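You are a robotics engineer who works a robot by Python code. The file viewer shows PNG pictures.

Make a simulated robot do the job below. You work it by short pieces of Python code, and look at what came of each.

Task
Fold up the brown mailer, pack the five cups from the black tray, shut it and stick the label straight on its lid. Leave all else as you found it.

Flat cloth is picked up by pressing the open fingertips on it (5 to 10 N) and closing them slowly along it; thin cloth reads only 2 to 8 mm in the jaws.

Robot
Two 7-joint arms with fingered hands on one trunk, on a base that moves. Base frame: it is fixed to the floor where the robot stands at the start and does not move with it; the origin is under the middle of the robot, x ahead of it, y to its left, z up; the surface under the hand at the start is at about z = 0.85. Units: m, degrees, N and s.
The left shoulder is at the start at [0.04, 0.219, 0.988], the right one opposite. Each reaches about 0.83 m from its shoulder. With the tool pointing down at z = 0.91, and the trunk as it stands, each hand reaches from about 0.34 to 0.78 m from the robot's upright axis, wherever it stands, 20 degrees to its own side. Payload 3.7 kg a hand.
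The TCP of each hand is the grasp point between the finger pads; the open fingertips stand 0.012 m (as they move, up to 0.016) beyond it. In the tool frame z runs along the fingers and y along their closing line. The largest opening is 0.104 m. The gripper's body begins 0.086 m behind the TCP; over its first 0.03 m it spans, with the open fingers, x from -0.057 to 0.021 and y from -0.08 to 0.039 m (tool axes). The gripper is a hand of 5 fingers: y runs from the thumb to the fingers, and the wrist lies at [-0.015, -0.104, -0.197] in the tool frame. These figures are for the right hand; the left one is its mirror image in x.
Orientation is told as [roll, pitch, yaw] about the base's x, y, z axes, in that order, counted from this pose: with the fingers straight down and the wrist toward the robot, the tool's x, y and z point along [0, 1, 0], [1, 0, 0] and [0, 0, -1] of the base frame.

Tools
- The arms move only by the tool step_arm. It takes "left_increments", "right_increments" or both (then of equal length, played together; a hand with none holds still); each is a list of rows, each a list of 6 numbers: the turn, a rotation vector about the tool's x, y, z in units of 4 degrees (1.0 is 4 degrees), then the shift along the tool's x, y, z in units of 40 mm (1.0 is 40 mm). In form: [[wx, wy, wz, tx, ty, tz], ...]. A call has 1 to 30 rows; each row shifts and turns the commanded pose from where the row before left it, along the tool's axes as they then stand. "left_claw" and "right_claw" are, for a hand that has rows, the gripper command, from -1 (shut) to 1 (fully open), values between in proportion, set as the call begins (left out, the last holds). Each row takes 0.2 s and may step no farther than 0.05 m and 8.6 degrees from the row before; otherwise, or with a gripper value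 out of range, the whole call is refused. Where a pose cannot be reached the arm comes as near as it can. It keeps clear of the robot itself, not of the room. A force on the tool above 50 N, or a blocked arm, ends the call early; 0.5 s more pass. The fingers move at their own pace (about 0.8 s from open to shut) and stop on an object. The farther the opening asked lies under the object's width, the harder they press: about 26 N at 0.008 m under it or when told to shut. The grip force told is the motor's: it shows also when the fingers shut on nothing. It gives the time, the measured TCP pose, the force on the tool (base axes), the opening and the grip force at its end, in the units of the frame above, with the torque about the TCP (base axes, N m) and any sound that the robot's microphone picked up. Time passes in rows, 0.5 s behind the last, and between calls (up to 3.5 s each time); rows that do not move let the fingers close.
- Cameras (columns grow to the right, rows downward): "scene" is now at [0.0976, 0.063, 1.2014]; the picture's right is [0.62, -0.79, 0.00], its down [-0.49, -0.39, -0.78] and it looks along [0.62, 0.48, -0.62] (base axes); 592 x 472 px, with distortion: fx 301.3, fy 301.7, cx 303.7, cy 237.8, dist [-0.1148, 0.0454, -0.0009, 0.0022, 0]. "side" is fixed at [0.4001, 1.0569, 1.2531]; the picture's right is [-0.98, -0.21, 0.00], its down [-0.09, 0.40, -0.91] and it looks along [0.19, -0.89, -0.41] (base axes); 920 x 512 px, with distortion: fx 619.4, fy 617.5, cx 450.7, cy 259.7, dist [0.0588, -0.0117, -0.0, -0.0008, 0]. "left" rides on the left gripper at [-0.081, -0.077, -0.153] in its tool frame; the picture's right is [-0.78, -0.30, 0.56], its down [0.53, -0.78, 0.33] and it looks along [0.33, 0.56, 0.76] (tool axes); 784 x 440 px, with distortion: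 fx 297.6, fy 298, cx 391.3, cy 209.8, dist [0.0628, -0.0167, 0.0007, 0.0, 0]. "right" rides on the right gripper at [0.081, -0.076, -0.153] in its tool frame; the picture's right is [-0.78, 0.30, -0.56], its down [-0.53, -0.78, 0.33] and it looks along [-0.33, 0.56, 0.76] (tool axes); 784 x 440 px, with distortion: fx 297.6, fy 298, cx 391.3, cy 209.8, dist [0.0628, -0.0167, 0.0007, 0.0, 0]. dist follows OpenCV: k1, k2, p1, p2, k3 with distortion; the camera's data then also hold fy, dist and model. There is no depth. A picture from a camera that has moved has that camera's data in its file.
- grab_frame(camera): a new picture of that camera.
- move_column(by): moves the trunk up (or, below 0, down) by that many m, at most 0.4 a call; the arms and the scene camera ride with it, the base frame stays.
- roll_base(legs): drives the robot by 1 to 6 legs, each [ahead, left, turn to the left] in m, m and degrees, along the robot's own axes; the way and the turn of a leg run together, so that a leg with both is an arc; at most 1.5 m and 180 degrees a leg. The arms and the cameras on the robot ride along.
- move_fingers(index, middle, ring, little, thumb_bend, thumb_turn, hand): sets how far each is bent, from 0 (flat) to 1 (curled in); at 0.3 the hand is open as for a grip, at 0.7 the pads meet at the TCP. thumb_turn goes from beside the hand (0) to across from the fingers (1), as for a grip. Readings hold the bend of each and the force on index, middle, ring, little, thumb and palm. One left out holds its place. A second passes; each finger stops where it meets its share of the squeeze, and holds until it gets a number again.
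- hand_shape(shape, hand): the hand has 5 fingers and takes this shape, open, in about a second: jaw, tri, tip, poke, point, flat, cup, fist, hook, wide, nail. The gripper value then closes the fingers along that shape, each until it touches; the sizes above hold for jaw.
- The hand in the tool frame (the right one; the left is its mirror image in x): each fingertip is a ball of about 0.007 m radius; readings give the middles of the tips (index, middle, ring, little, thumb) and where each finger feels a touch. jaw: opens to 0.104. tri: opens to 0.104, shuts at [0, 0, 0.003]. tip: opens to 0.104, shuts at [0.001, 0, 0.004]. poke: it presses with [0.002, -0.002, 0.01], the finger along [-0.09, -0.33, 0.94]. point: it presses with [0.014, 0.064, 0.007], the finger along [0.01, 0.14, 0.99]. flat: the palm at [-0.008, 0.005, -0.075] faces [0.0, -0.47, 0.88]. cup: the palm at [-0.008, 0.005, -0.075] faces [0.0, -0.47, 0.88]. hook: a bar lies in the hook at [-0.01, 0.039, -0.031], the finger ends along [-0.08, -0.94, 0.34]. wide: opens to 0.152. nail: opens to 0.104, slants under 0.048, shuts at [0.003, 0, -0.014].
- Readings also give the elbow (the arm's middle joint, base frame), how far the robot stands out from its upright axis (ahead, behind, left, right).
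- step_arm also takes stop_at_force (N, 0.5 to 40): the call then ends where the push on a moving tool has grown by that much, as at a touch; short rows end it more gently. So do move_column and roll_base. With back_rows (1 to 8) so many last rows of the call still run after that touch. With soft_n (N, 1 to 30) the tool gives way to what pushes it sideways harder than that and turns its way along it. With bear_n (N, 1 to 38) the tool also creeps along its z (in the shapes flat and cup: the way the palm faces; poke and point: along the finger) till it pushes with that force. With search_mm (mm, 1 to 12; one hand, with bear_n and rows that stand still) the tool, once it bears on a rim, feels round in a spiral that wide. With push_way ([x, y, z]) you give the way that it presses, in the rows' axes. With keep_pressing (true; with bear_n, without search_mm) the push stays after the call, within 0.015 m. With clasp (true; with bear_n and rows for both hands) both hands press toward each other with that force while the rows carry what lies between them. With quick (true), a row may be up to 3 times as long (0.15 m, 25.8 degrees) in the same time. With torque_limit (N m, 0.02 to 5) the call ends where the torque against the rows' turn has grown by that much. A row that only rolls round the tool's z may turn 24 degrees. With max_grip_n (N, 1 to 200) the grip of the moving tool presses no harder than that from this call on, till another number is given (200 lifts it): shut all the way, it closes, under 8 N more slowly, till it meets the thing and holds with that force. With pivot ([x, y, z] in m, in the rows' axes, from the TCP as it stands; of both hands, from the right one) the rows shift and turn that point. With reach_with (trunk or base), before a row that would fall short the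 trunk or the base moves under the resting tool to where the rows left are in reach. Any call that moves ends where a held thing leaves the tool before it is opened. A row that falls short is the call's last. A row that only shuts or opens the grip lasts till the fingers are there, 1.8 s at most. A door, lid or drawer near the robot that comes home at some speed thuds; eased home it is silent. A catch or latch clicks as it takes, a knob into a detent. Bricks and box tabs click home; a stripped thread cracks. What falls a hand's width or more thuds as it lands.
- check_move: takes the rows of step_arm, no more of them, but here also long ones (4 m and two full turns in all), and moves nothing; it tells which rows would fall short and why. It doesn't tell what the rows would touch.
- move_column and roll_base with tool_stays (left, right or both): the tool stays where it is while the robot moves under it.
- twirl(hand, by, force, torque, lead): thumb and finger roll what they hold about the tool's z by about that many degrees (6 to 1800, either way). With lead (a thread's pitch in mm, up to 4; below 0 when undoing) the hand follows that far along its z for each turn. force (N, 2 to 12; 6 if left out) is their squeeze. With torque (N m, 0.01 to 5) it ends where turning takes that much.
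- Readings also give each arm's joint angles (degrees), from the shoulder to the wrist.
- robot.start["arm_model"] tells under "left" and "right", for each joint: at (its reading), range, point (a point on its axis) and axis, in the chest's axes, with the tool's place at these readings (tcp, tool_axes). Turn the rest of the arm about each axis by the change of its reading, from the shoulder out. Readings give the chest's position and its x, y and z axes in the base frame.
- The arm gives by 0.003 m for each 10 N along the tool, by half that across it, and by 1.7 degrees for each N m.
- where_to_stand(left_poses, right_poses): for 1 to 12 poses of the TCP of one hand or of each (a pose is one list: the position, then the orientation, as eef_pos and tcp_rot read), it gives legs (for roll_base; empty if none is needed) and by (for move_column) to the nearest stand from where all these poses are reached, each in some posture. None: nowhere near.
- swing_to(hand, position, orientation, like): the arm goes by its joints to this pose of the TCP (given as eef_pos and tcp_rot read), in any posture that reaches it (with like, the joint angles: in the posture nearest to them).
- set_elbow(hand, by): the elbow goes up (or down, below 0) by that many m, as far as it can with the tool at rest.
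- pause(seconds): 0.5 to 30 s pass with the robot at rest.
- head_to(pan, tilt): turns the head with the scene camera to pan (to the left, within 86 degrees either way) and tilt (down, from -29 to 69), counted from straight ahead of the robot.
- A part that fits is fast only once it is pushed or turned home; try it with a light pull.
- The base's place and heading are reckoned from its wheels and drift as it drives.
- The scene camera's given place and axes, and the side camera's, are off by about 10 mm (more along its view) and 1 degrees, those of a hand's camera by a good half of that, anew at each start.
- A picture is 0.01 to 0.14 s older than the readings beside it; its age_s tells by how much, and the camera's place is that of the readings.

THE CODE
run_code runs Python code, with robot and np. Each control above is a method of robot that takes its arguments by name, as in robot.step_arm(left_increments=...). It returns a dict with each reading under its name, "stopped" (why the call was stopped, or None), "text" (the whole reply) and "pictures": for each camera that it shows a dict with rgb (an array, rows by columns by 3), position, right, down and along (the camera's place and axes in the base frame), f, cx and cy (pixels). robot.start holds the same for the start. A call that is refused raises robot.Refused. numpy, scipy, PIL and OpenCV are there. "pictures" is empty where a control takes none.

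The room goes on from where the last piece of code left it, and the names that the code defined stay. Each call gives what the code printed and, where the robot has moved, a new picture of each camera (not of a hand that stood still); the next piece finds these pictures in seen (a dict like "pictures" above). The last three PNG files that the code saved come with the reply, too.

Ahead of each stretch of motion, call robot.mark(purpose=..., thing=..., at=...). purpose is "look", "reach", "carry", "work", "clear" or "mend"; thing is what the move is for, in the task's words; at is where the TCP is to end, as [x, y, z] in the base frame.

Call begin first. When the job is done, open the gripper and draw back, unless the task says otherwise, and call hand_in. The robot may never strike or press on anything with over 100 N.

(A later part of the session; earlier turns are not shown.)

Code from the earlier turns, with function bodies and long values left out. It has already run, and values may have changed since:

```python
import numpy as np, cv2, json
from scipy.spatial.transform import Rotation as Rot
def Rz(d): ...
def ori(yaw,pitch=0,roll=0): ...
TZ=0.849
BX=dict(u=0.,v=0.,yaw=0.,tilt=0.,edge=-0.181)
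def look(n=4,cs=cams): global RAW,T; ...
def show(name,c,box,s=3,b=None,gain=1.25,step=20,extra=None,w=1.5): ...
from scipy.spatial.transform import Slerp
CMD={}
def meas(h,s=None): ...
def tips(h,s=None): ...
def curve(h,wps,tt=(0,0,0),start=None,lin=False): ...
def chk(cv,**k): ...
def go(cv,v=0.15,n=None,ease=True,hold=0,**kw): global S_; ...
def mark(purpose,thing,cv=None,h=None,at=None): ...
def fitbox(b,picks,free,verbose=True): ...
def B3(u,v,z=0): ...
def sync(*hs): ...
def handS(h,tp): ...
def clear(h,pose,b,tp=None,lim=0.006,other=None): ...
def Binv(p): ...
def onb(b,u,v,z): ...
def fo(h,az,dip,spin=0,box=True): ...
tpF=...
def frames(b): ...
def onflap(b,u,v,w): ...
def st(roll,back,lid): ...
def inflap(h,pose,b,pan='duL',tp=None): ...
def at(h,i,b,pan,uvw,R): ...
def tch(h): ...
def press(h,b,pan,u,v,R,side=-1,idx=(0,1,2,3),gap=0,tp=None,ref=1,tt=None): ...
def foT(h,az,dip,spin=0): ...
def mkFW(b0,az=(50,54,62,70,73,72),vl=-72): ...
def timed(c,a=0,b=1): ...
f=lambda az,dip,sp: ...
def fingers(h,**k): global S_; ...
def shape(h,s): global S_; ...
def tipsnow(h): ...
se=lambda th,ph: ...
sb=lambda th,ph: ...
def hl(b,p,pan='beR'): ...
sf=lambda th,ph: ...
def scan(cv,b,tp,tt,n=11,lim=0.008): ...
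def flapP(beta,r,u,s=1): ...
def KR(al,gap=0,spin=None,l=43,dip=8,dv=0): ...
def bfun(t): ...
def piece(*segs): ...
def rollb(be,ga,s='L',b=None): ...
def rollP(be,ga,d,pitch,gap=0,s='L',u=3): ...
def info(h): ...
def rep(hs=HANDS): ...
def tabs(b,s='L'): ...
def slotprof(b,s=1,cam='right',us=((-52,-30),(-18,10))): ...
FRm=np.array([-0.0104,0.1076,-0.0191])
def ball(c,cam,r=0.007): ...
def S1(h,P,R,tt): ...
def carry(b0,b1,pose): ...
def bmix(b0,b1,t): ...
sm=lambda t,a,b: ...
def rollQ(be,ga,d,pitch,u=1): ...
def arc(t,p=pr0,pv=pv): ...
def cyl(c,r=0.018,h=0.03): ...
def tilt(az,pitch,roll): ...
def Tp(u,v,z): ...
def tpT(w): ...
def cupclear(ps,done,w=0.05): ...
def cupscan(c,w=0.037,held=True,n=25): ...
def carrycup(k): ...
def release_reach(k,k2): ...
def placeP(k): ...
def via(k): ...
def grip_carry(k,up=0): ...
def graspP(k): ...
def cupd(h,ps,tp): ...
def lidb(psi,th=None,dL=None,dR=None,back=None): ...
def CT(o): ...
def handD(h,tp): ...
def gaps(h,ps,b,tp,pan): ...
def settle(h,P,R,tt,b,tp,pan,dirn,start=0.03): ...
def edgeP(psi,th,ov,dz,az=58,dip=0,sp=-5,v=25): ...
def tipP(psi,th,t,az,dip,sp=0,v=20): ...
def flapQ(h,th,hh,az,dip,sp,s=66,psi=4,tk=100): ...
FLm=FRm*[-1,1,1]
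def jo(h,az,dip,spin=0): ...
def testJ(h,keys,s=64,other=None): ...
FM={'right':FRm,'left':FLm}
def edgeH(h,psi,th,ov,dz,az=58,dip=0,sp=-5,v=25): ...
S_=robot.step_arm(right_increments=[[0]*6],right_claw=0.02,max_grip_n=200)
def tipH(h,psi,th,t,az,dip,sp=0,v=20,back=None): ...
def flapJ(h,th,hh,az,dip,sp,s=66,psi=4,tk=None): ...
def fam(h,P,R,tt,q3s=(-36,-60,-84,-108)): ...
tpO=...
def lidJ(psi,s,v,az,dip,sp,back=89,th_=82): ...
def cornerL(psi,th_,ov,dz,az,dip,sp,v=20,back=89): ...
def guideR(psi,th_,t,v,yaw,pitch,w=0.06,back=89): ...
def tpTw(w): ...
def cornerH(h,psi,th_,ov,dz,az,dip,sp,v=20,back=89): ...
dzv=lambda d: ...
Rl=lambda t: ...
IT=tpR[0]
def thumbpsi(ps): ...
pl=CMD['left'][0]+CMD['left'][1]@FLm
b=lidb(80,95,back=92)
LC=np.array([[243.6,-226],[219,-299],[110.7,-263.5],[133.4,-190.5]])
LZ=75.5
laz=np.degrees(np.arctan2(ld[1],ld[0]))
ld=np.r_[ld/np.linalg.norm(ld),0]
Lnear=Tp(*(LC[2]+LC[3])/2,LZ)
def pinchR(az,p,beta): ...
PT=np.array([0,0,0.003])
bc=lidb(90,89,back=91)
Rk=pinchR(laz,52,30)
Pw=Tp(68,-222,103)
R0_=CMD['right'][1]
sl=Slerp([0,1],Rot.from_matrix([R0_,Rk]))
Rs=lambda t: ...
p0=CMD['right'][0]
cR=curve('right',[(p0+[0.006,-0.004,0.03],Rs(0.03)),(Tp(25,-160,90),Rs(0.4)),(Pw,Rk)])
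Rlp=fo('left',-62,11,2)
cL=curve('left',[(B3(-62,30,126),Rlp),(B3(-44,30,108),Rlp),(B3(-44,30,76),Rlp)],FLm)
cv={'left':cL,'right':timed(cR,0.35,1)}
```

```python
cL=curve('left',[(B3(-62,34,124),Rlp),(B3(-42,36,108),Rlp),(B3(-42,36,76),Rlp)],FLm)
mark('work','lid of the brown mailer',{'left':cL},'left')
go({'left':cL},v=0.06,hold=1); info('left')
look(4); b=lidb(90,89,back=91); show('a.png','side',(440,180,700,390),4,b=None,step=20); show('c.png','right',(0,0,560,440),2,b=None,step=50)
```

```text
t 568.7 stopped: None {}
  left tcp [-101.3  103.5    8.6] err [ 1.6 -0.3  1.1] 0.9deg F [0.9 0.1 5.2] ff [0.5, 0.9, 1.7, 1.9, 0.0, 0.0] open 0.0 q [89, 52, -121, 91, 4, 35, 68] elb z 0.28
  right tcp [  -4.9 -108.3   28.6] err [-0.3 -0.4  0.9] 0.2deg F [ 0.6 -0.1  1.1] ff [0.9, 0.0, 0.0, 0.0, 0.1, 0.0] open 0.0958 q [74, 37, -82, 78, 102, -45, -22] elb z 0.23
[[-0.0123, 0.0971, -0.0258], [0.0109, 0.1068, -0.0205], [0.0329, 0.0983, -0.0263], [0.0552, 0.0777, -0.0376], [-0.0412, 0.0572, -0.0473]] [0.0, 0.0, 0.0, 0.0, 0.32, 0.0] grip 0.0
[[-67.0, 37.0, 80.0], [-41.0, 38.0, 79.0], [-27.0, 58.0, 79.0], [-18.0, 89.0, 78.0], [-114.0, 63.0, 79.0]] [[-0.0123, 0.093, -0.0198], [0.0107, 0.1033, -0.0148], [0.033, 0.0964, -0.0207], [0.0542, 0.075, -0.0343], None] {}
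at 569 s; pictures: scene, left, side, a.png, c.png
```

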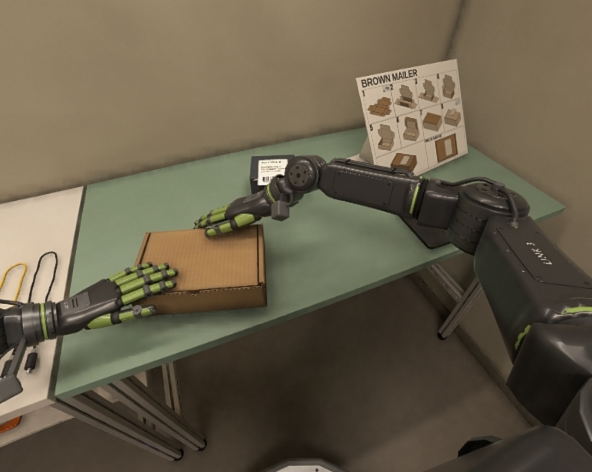

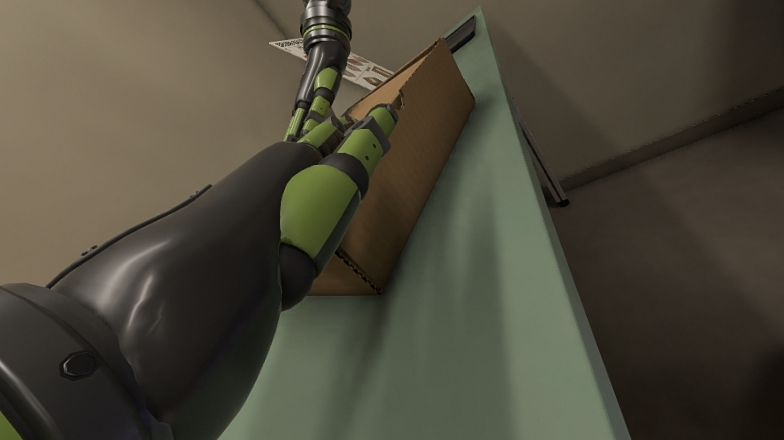

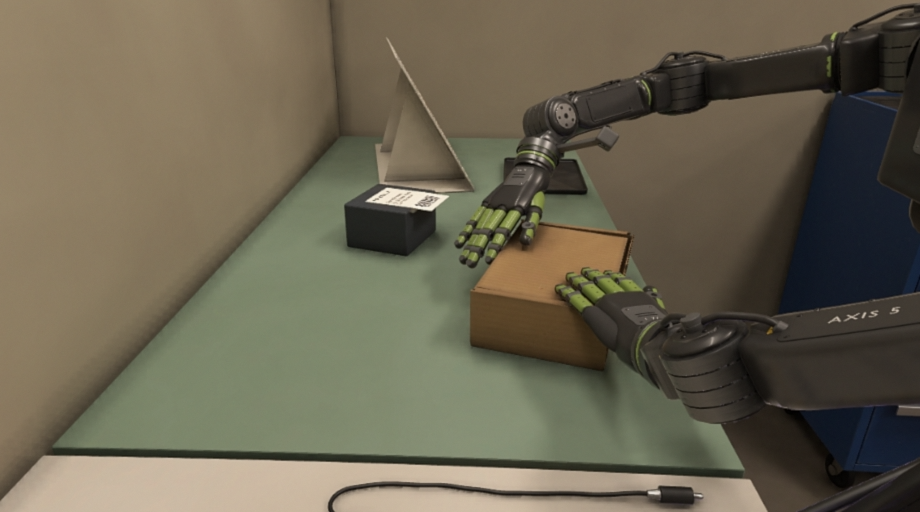

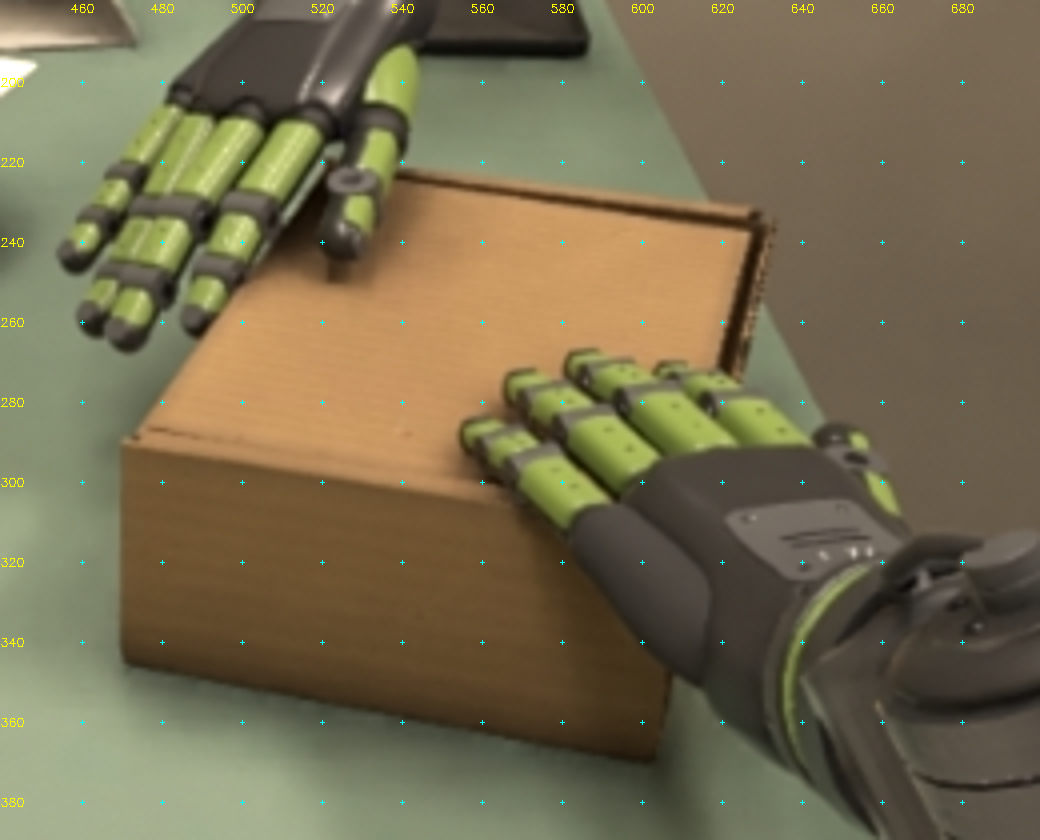

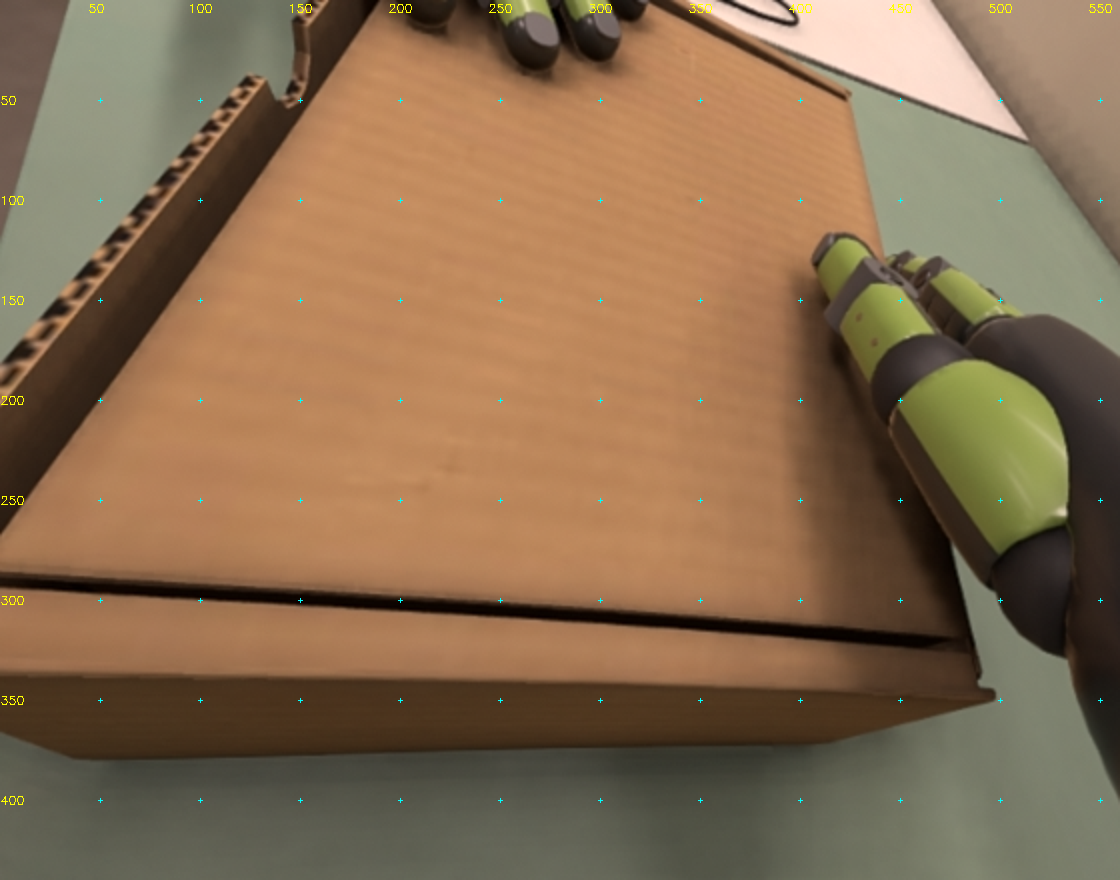

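```python
Rlw=fo('left',-66,13,0)
cL=curve('left',[(B3(-42,37,96),Rlp),(B3(-10,48,112),Rlw),(B3(28,52,114),Rlw)],FLm)
cv={'right':cR,'left':timed(cL,0.1,1)}
mark('reach','label',cv,'right')
go(cv,v=0.17)
if not S_['stopped']: shape('right','tri')
look(8); b=lidb(90,89,back=91); show('a.png','side',(320,160,700,390),3,b=b,step=20); show('c.png','right',(0,0,784,440),1.6,b=None,step=50); show('b.png','scene',(100,140,340,340),4.5,b=None,step=20,gain=1.0)
```

```text
t 571.8 stopped: None {}
  left tcp [-23.  105.9  47. ] err [ 0.   0.5 -1.1] 0.1deg F [-0.7  1.2 -0.1] ff [0.0, 0.0, 0.0, 0.0, 0.2, 0.0] open 0.0959 q [93, 39, -122, 69, 2, 50, 76] elb z 0.30
  right tcp [  68.3 -223.1  102.5] err [ 0.3 -1.1 -0.5] 0.2deg F [ 0.2 -0.3  0. ] ff [0.0, 0.0, 0.0, 0.1, 0.0, 0.1] open 0.0958 q [22, 28, -23, 100, -20, -26, 70] elb z 0.05
t 572.7 stopped: None {}
  right tcp [  68.2 -222.6  102.6] err [ 0.2 -0.6 -0.4] 0.3deg F [ 0.1 -0.4  0.6] ff [0.1, 0.0, 0.1, 0.0, 0.1, 0.1] open 0.0989 q [22, 28, -23, 100, -20, -26, 70] elb z 0.05
[[0.0085, 0.0583, 0.0034], [-0.0085, 0.0596, 0.0033], [-0.0246, -0.0072, -0.0519], [-0.0378, -0.0092, -0.0573], [0.0077, -0.0542, 0.0038]] [0.3, 0.3, 0.93, 0.93, 0.32, 0.86]
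at 573 s; pictures: scene, right, left, side, a.png, c.png, b.png
```

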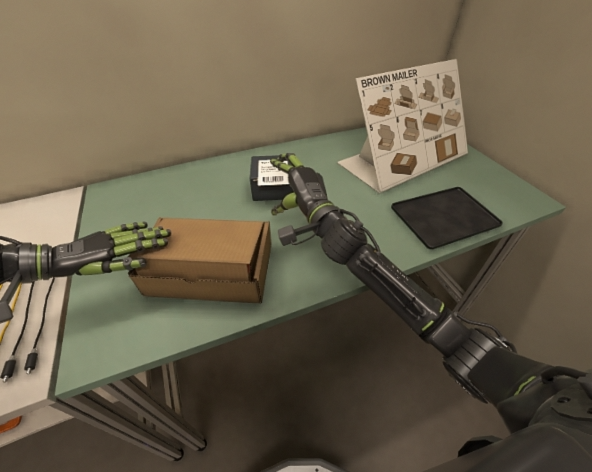

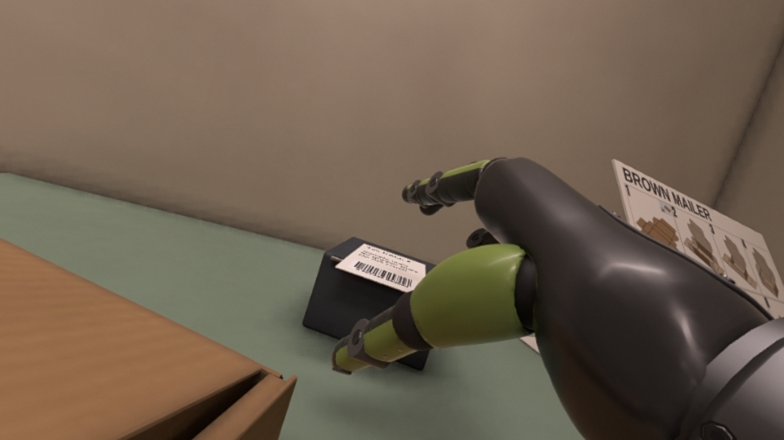

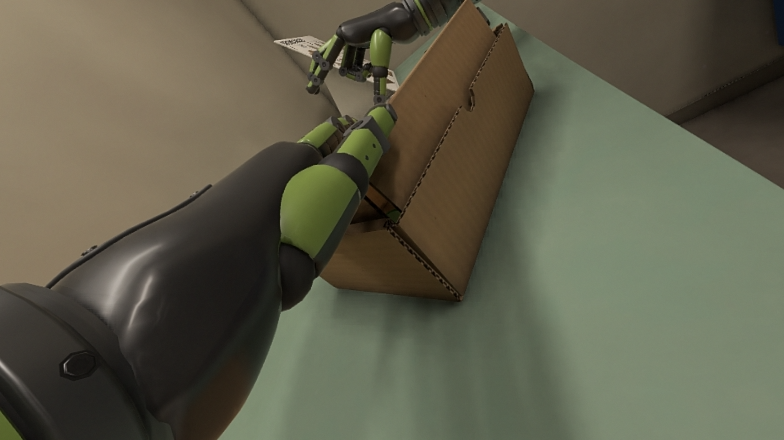

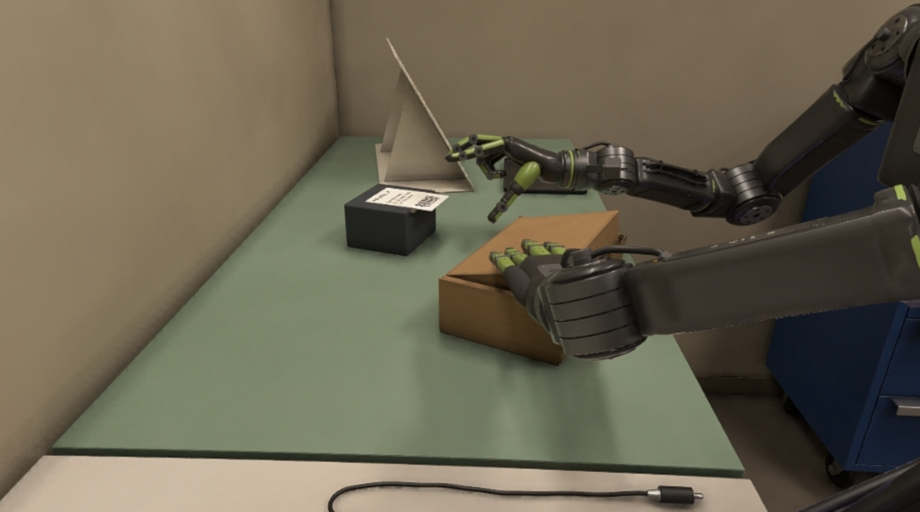

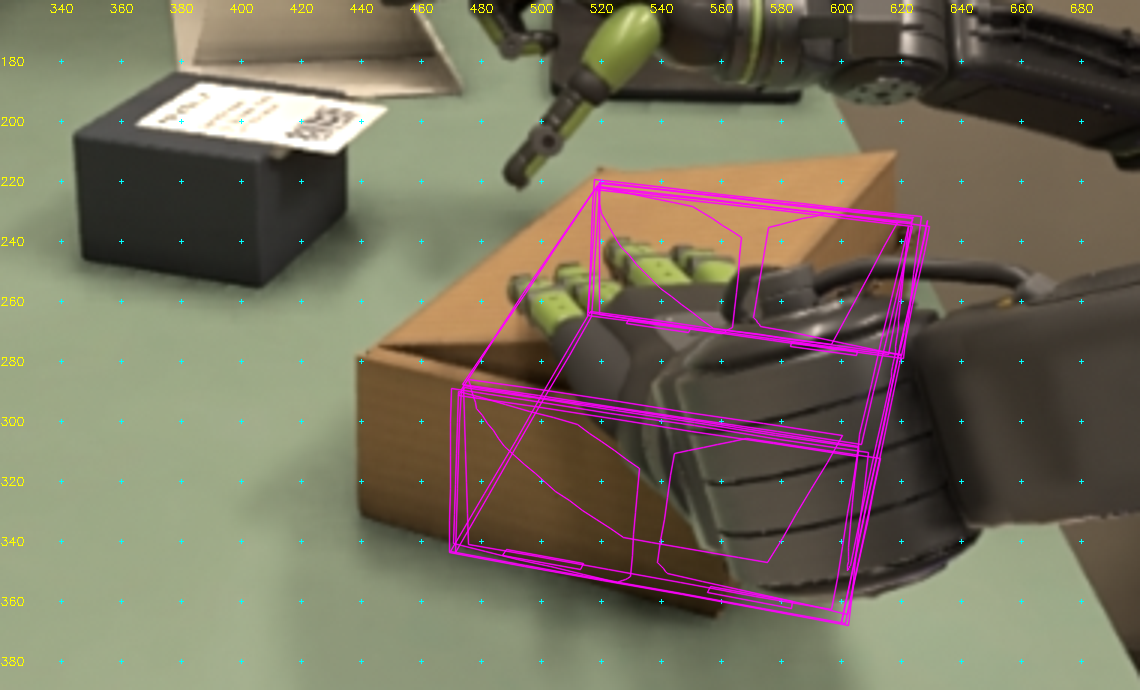

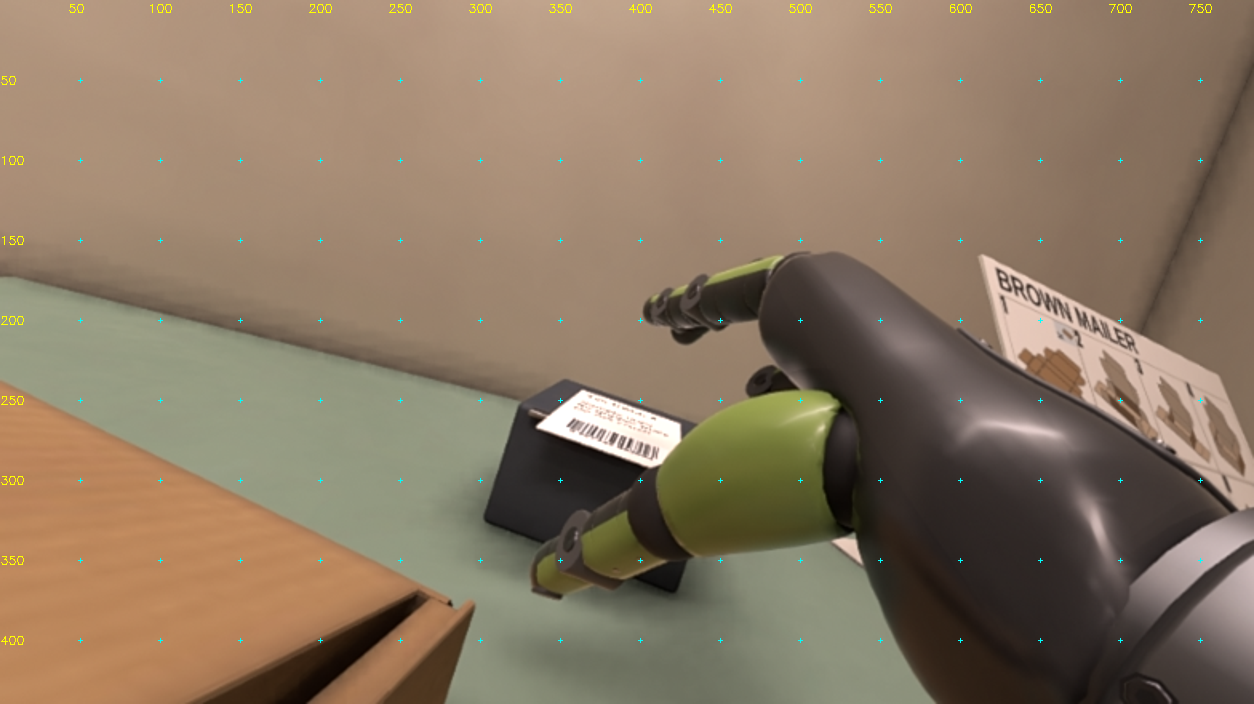

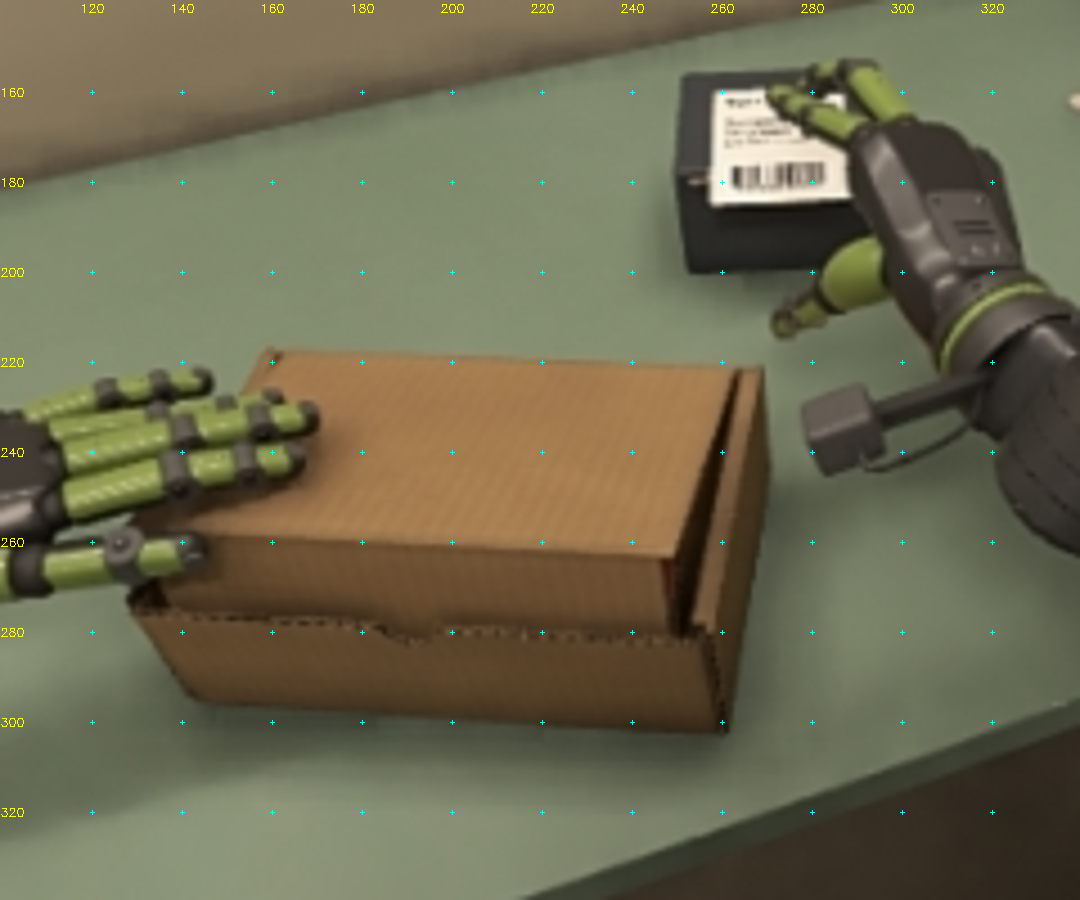

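```python
b=lidb(77,96,back=91); b['yaw']=-27; b['u']=-0.018; b['v']=-0.03
pk=[('side','tuck',302,-106,-1.5,(618,210.5)),('side','outL',-78,120.7,-1.5,(558,365)),('side','outL',78,120.7,-1.5,(440,331.5)),('side','outL',78,194.7,-1.5,(439,278)),('side','outR',78,-194.7,-1.5,(519,215.5)),('right','outR',78,-194.7,-1.5,(297,377)),('left','outR',-78,-120.7,-1.5,(535,91)),('left','outL',-78,120.7,-1.5,(460,301)),('left','front',-150,-118,0,(505,24)),('left','front',-150,118,0,(389,226)),('scene','outL',78,194.7,-1.5,(158,217)),('scene','outR',78,-194.7,-1.5,(269.5,221.5)),('scene','outR',-78,-120.7,-1.5,(261,302)),('scene','outL',-78,120.7,-1.5,(143,295)),('scene','lid',302,-111,-1.5,(250,263))]
fitbox(b,pk,['u','v','yaw','lid','front','back'])
print('psi',b['lid']+b['back']-90); BX.update(b)
print(np.round(Binv(tips('left'))).tolist(),np.round(Binv(tips('right'))).tolist(),clear('left',meas('left'),BX,tpF['left'],lim=0.012))
show('a.png','left',(300,0,580,320),3.5,b=BX,step=20); show('b.png','scene',(100,190,300,320),5.5,b=BX,step=20,gain=1.0); show('c.png','right',(0,220,330,440),3.5,b=BX,step=20)
```

```text
{'u': -0.0171, 'v': -0.0342, 'yaw': -25.1908, 'lid': 73.1605, 'front': 86.5415, 'back': 92.472} [ 0.2  0.3  0.3 -0.7 -1.4 -1.2 -1.2 -0.8 -1.1 -0.9  0.2  0.5  0.4 -1.7
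  0.7  3.6 -1.2  0.6  5.1  1.9  1.1 -0.4 -0.4 -1.2  1.1  0.4  0.2  0.4
 -0.  -0.4]
psi 75.63247862470212
[[-34.0, 56.0, 113.0], [-9.0, 59.0, 112.0], [3.0, 81.0, 107.0], [9.0, 112.0, 114.0], [-83.0, 77.0, 114.0]] [[191.0, -121.0, 149.0], [200.0, -134.0, 145.0], [134.0, -185.0, 117.0], [136.0, -199.0, 114.0], [123.0, -130.0, 60.0]] {'idx/lid': 5, 'idxT/lid': -1, 'midT/lid': 8, 'ringT/lid': 10, 'thb/lid': 5, 'thbT/lid': 0, 'idx/tuck': 6, 'thb/tuck': 5, 'thbT/tuck': 0, 'idx/duL': 8}
at 573 s; pictures: a.png, b.png, c.png
```

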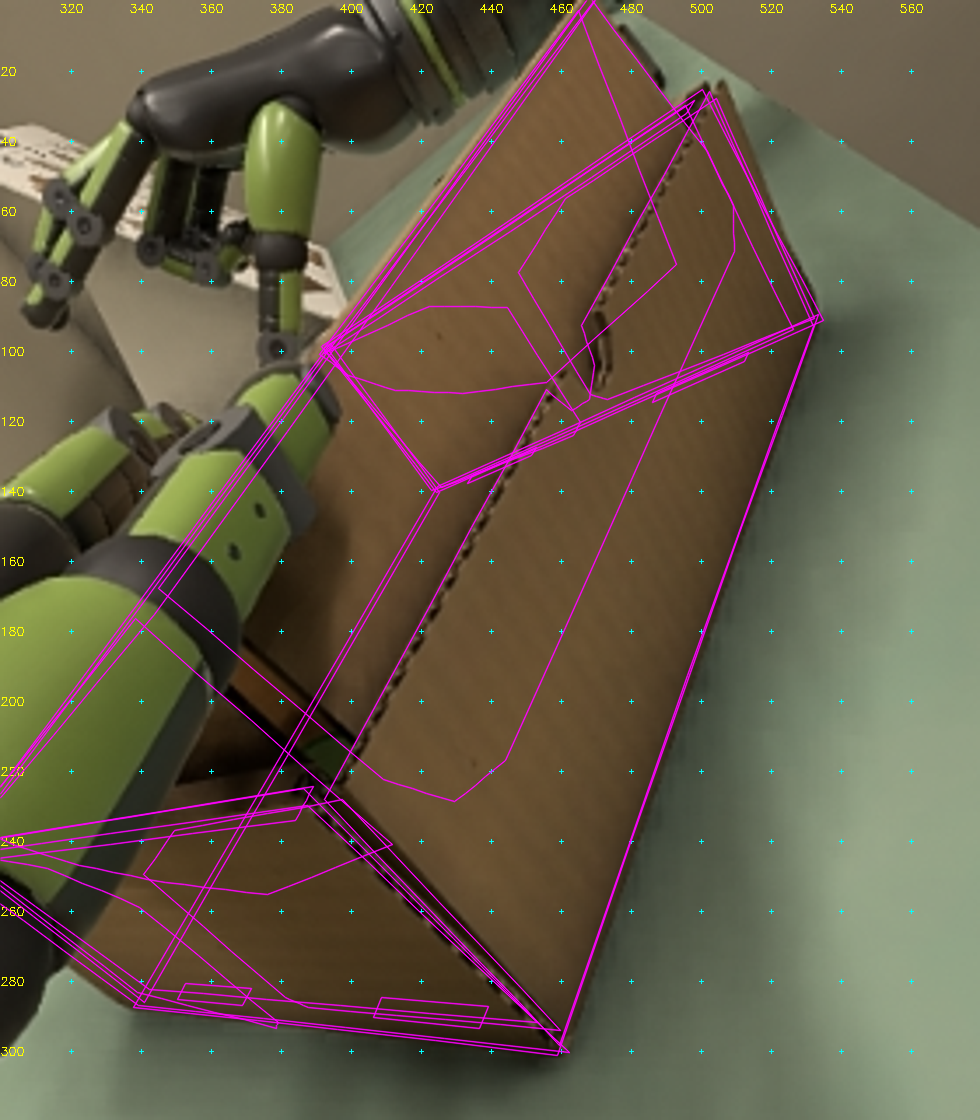

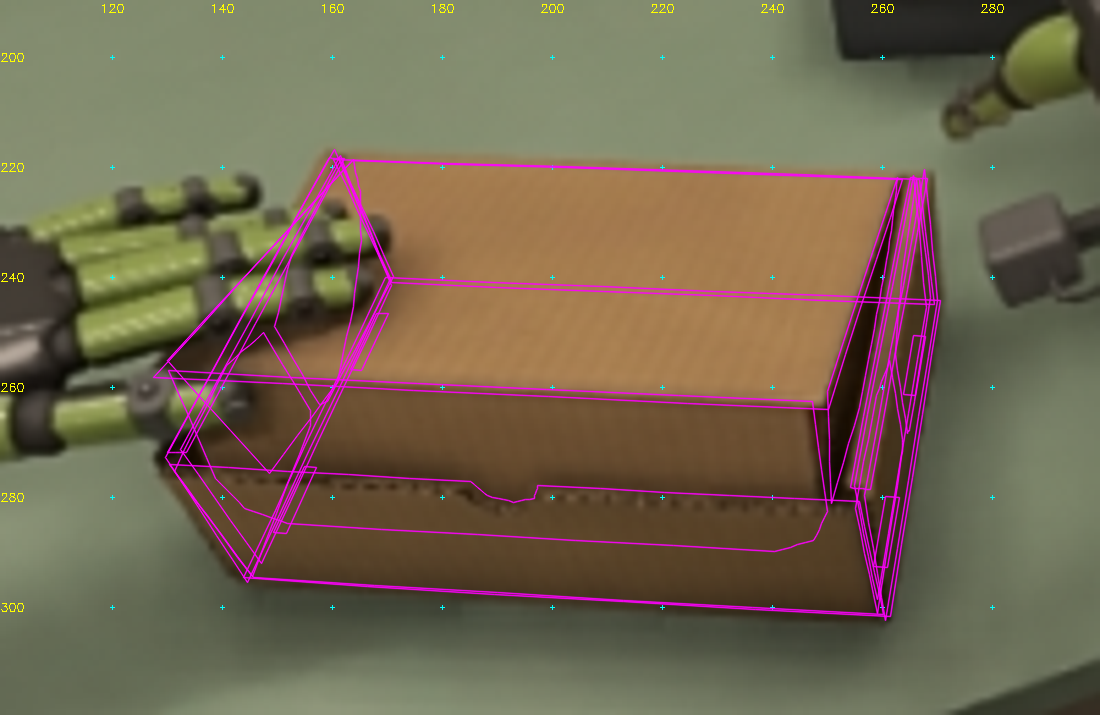

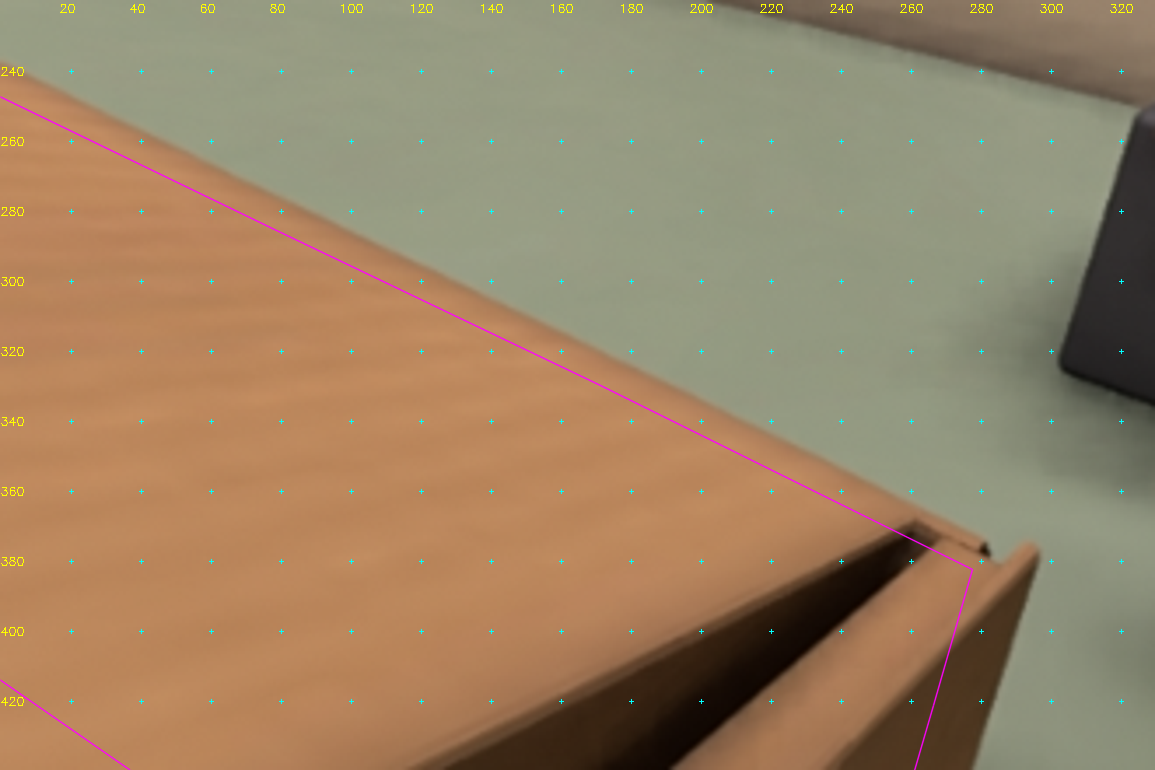

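```python
sync('left','right'); h='right'
Rb=fo(h,90,24,68); Pb=settle(h,B3(85,22,45),Rb,FRm,BX,tpF[h],'back',-Rz(BX['yaw'])[:,0],start=0.05)
print(np.round(Binv(Pb)),clear(h,(Pb-Rb@FRm,Rb),lidb(55,80),tpF[h],lim=0.010),S1(h,Pb,Rb,FRm),'now',np.round(Binv(CMD[h][0]+CMD[h][1]@FRm)))
R0_=CMD[h][1]; sl=Slerp([0,1],Rot.from_matrix([R0_,Rb])); Rs=lambda t:sl(t).as_matrix()
cR=curve(h,[(B3(165,-40,150),Rs(0.5)),(B3(120,12,80),Rs(0.92)),(B3(107,21,48),Rb),(Pb,Rb)],FRm)
Rg=fo('left',-45,8,0); sl2=Slerp([0,1],Rot.from_matrix([CMD['left'][1],Rg])); Rl=lambda t:sl2(t).as_matrix()
cL=curve('left',[(B3(-24,58,134),Rl(0.05)),(B3(-70,35,146),Rl(0.5)),(B3(-108,10,128),Rl(0.95)),(B3(-110,4,104),Rg)],FLm)
cv={'right':cR,'left':cL}
scan(cv,lidb(73,97),tpF,FM,n=11,lim=0.010); chk(cv,v=0.13)
DP=np.array([[173,-180],[137,-292],[239,-324],[275,-212]])
def dispd(h,ps,tp):
    N,X,r=handS(h,tp); Xw=(ps[0]+X@ps[1].T-[0,0,TZ])*1e3; e1=ld[:2]; e2=np.array([-e1[1],e1[0]]); c=(LC[2]+LC[3])/2
    a=(Xw[:,:2]-c)@e1; s=(Xw[:,:2]-c)@e2
    dl=np.sqrt(np.maximum(np.maximum(-a,a-116),0)**2+np.maximum(abs(s)-38,0)**2+(Xw[:,2]-LZ)**2)-r*1e3
    db=np.sqrt(np.maximum(np.maximum(28-a,a-140),0)**2+np.maximum(abs(s)-60,0)**2+np.maximum(Xw[:,2]-74,0)**2)-r*1e3
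    return (N[dl.argmin()],round(dl.min(),1)),(N[db.argmin()],round(db.min(),1))
print([dispd(h,cR[0](t),tpF[h]) for t in np.linspace(0,1,6)])
```

```text
[96. 22. 45.] {'idx/back': 6, 'idxT/back': 0, 'palm/back': 2, 'idx/lid': 6, 'idxT/lid': 3, 'palm/lid': 3, 'thb/lid': 7, 'palm/beR': 2, 'palm/duR': 3, 'thb/duR': 9, 'palm/outR': -2, 'palm/topR': 2, 'palm/inR': 2} [(54, [52, 31, -48, 69, 107, -61, 8])] now [ 217. -145.  194.]
0.00 r [217, -145, 194] {} 44 l [-8, 58, 113] {'idx/lid': -1, 'idxT/lid': -6, 'mid/lid': 9, 'midT/lid': 4, 'ringT/lid': 6, 'litT/lid': 10, 'thb/lid': 8, 'thbT/lid': 3, 'idx/tuck': 0, 'thb/tuck': 5, 'thbT/tuck': 1, 'idx/duL': 3, 'mid/duL': 9, 'litT/duL': 10} 47
0.10 r [205, -119, 188] {} 40 l [-17, 59, 127] {'idxT/lid': 5} 47
0.20 r [193, -95, 180] {} 39 l [-26, 57, 135] {} 47
0.30 r [182, -73, 170] {} 39 l [-39, 51, 141] {} 50
0.40 r [172, -53, 158] {} 41 l [-53, 44, 144] {} 52
0.50 r [162, -35, 146] {} 45 l [-67, 36, 146] {} 48
0.60 r [151, -19, 131] {} 50 l [-81, 29, 144] {} 42
0.70 r [139, -6, 114] {} 56 l [-96, 19, 139] {} 37
0.80 r [127, 5, 94] {} 62 l [-106, 12, 131] {} 33
0.90 r [116, 16, 68] {} 56 l [-110, 8, 121] {} 32
1.00 r [96, 22, 45] {'idx/back': 6, 'idxT/back': 0, 'palm/back': 2, 'idx/lid': 6, 'idxT/lid': 3, 'palm/lid': 3, 'palm/beR': 2, 'palm/duR': 4, 'palm/outR': -2, 'palm/topR': 2, 'palm/inR': 2} 54 l [-110, 4, 104] {} 33
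rows 14 every row is in reach
left fingertips at the last pose, as now bent (base frame): [[0.322, 0.342, 0.953], [0.347, 0.343, 0.953], [0.361, 0.362, 0.948], [0.369, 0.394, 0.952], [0.275, 0.367, 0.951]]
right fingertips at the last pose, as now bent (base frame): [[0.493, 0.293, 0.903], [0.498, 0.287, 0.888], [0.48, 0.203, 0.909], [0.484, 0.192, 0.901], [0.404, 0.226, 0.912]]
[(('litT', np.float64(91.2)), ('litT', np.float64(92.9))), (('litT', np.float64(74.2)), ('litT', np.float64(87.9))), (('litT', np.float64(61.5)), ('litT', np.float64(80.7))), (('litT', np.float64(51.7)), ('litT', np.float64(75.9))), (('lit', np.float64(59.0)), ('lit', np.float64(82.3))), (('lit', np.float64(87.2)), ('lit', np.float64(104.1)))]
at 573 s; pictures: scene, side
```

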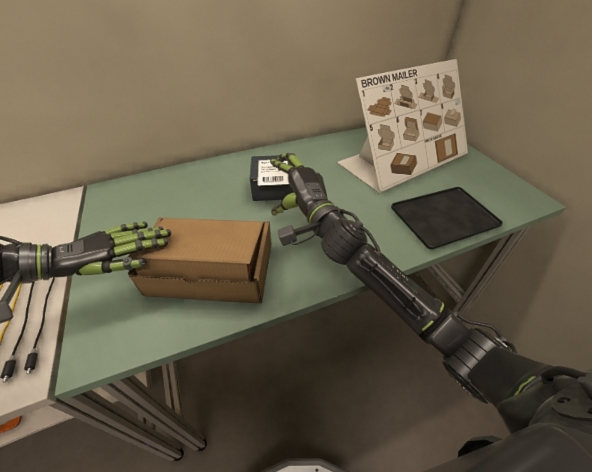

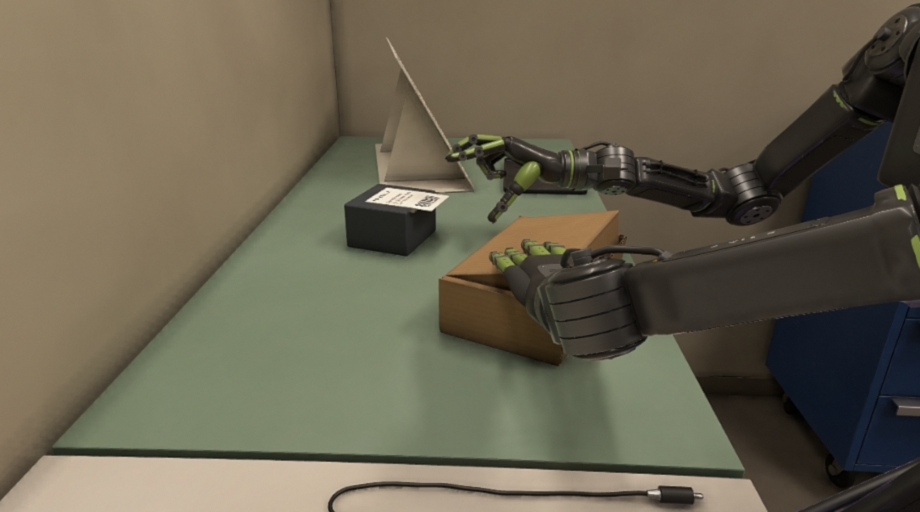

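```python
print(BX)
print('FLm',FLm,'FRm',FRm,'IT',IT)
look(173)
```

```text
{'u': np.float64(-0.017144527585026745), 'v': np.float64(-0.03420075803327827), 'yaw': np.float64(-25.19084591014352), 'tilt': 0, 'edge': -0.18, 'back': np.float64(92.47201511026434), 'lid': np.float64(73.16046351443777), 'duL': np.float64(96.55544944673265), 'roll': 0, 'topR': 90, 'inR': 90, 'tuck': 96, 'front': np.float64(86.5415355383316), 'feR': 90, 'feL': 88, 'beR': 90, 'beL': 86, 'outL': np.float64(89.67113154107653), 'topL': 90, 'inL': 90, 'dz': 0, 'rv': -0.198, 'outR': np.float64(89.90794099468131), 'duR': 97}
FLm [ 0.0104  0.1076 -0.0191] FRm [-0.0104  0.1076 -0.0191] IT [ 0.0124  0.0966 -0.0256]
at 573 s; pictures: none, as the robot has not moved
```

```python
show('a.png','scene',(0,0,592,472),2,b=None,step=50)
show('b.png','side',(300,100,800,450),2.4,b=None,step=50)
show('c.png','left',(0,0,784,440),1.5,b=None,step=50)
info('left'); info('right')
print(S_['text'][:1500])
```

```text
[[-0.0123, 0.0957, -0.0254], [0.0102, 0.1058, -0.019], [0.0323, 0.0936, -0.0203], [0.0548, 0.076, -0.0368], [-0.0418, 0.0569, -0.0469]] [0.0, 0.0, 0.02, 0.0, 0.32, 0.0] grip 0.0
[[-34.0, 56.0, 113.0], [-9.0, 59.0, 112.0], [3.0, 81.0, 107.0], [9.0, 112.0, 114.0], [-83.0, 77.0, 114.0]] None {}
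[[0.0085, 0.0583, 0.0034], [-0.0085, 0.0596, 0.0033], [-0.0246, -0.0072, -0.0519], [-0.0378, -0.0092, -0.0573], [0.0077, -0.0542, 0.0038]] [0.3, 0.3, 0.93, 0.93, 0.32, 0.86] grip 0.2
[[191.0, -121.0, 149.0], [200.0, -134.0, 145.0], [134.0, -185.0, 117.0], [136.0, -199.0, 114.0], [123.0, -130.0, 60.0]] None {}
clock: 572.7
left_eef_pos: [0.4237, 0.4433, 0.8958]
left_tcp_rot: [-0.1, -27.0, -72.6]
left_ft_force: [-0.7, -0.7, -0.9]
left_ft_torque: [-0.03, -0.01, -0.01]
left_opening: 0.0959
left_grip_force: 0.0
left_shape: flat
left_bend: [0.0, 0.0, 0.02, 0.0, 0.32, 0.0]
left_finger forces: [0.0, 0.0, 0.0, 0.0, 0.0, 0.0]
left_fingertips: [[-0.0123, 0.0957, -0.0254], [0.0102, 0.1058, -0.019], [0.0323, 0.0936, -0.0203], [0.0548, 0.076, -0.0368], [-0.0418, 0.0569, -0.0469]]
left_joint angles: [93.0, 39.2, -121.8, 69.0, 1.4, 49.9, 75.9]
left_elbow: [0.1213, 0.6756, 1.154]
right_eef_pos: [0.5636, 0.1325, 0.9516]
right_tcp_rot: [30.1, -51.9, -9.1]
right_ft_force: [0.2, -0.4, 0.6]
right_ft_torque: [-0.02, 0.0, -0.02]
right_opening: 0.0989
right_grip_force: 0.2
right_shape: tri
right_bend: [0.3, 0.3, 0.93, 0.93, 0.32, 0.86]
right_finger forces: [0.1, 0.0, 0.1, 0.0, 0.1, 0.1]
right_fingertips: [[0.0085, 0.0583, 0.0034], [-0.0085, 0.0596, 0.0033], [-0.0246, -0.0072, -0.0519], [-0.0378, -0.0092, -0.0573], [0.0077, -0.0542, 0.0038]]
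right_joint angles: [22.1, 28.3, -22.9, 99.8, -20.0, -25.5, 69.6]
right_elbow: [0.1157, -0.1025, 0.8943]
trunk travel left (down, up): [-0.388, 0.084]
robot x, y, heading: [-0.1017, 0.2283, 9.3]
stands out: [0.693, 0.351, 0.482, 0.437]
chest position: [-0.1, 0.2292, 1.1502]
chest axes: [[0.987, 0.1608, -0.0024], [-0.1608, 0.987, -0.0002], [0.0024, 0.0005, 1.0]]
head pan, tilt: [-22.0, 46.0]
at 573 s; pictures: a.png, b.png, c.png
```

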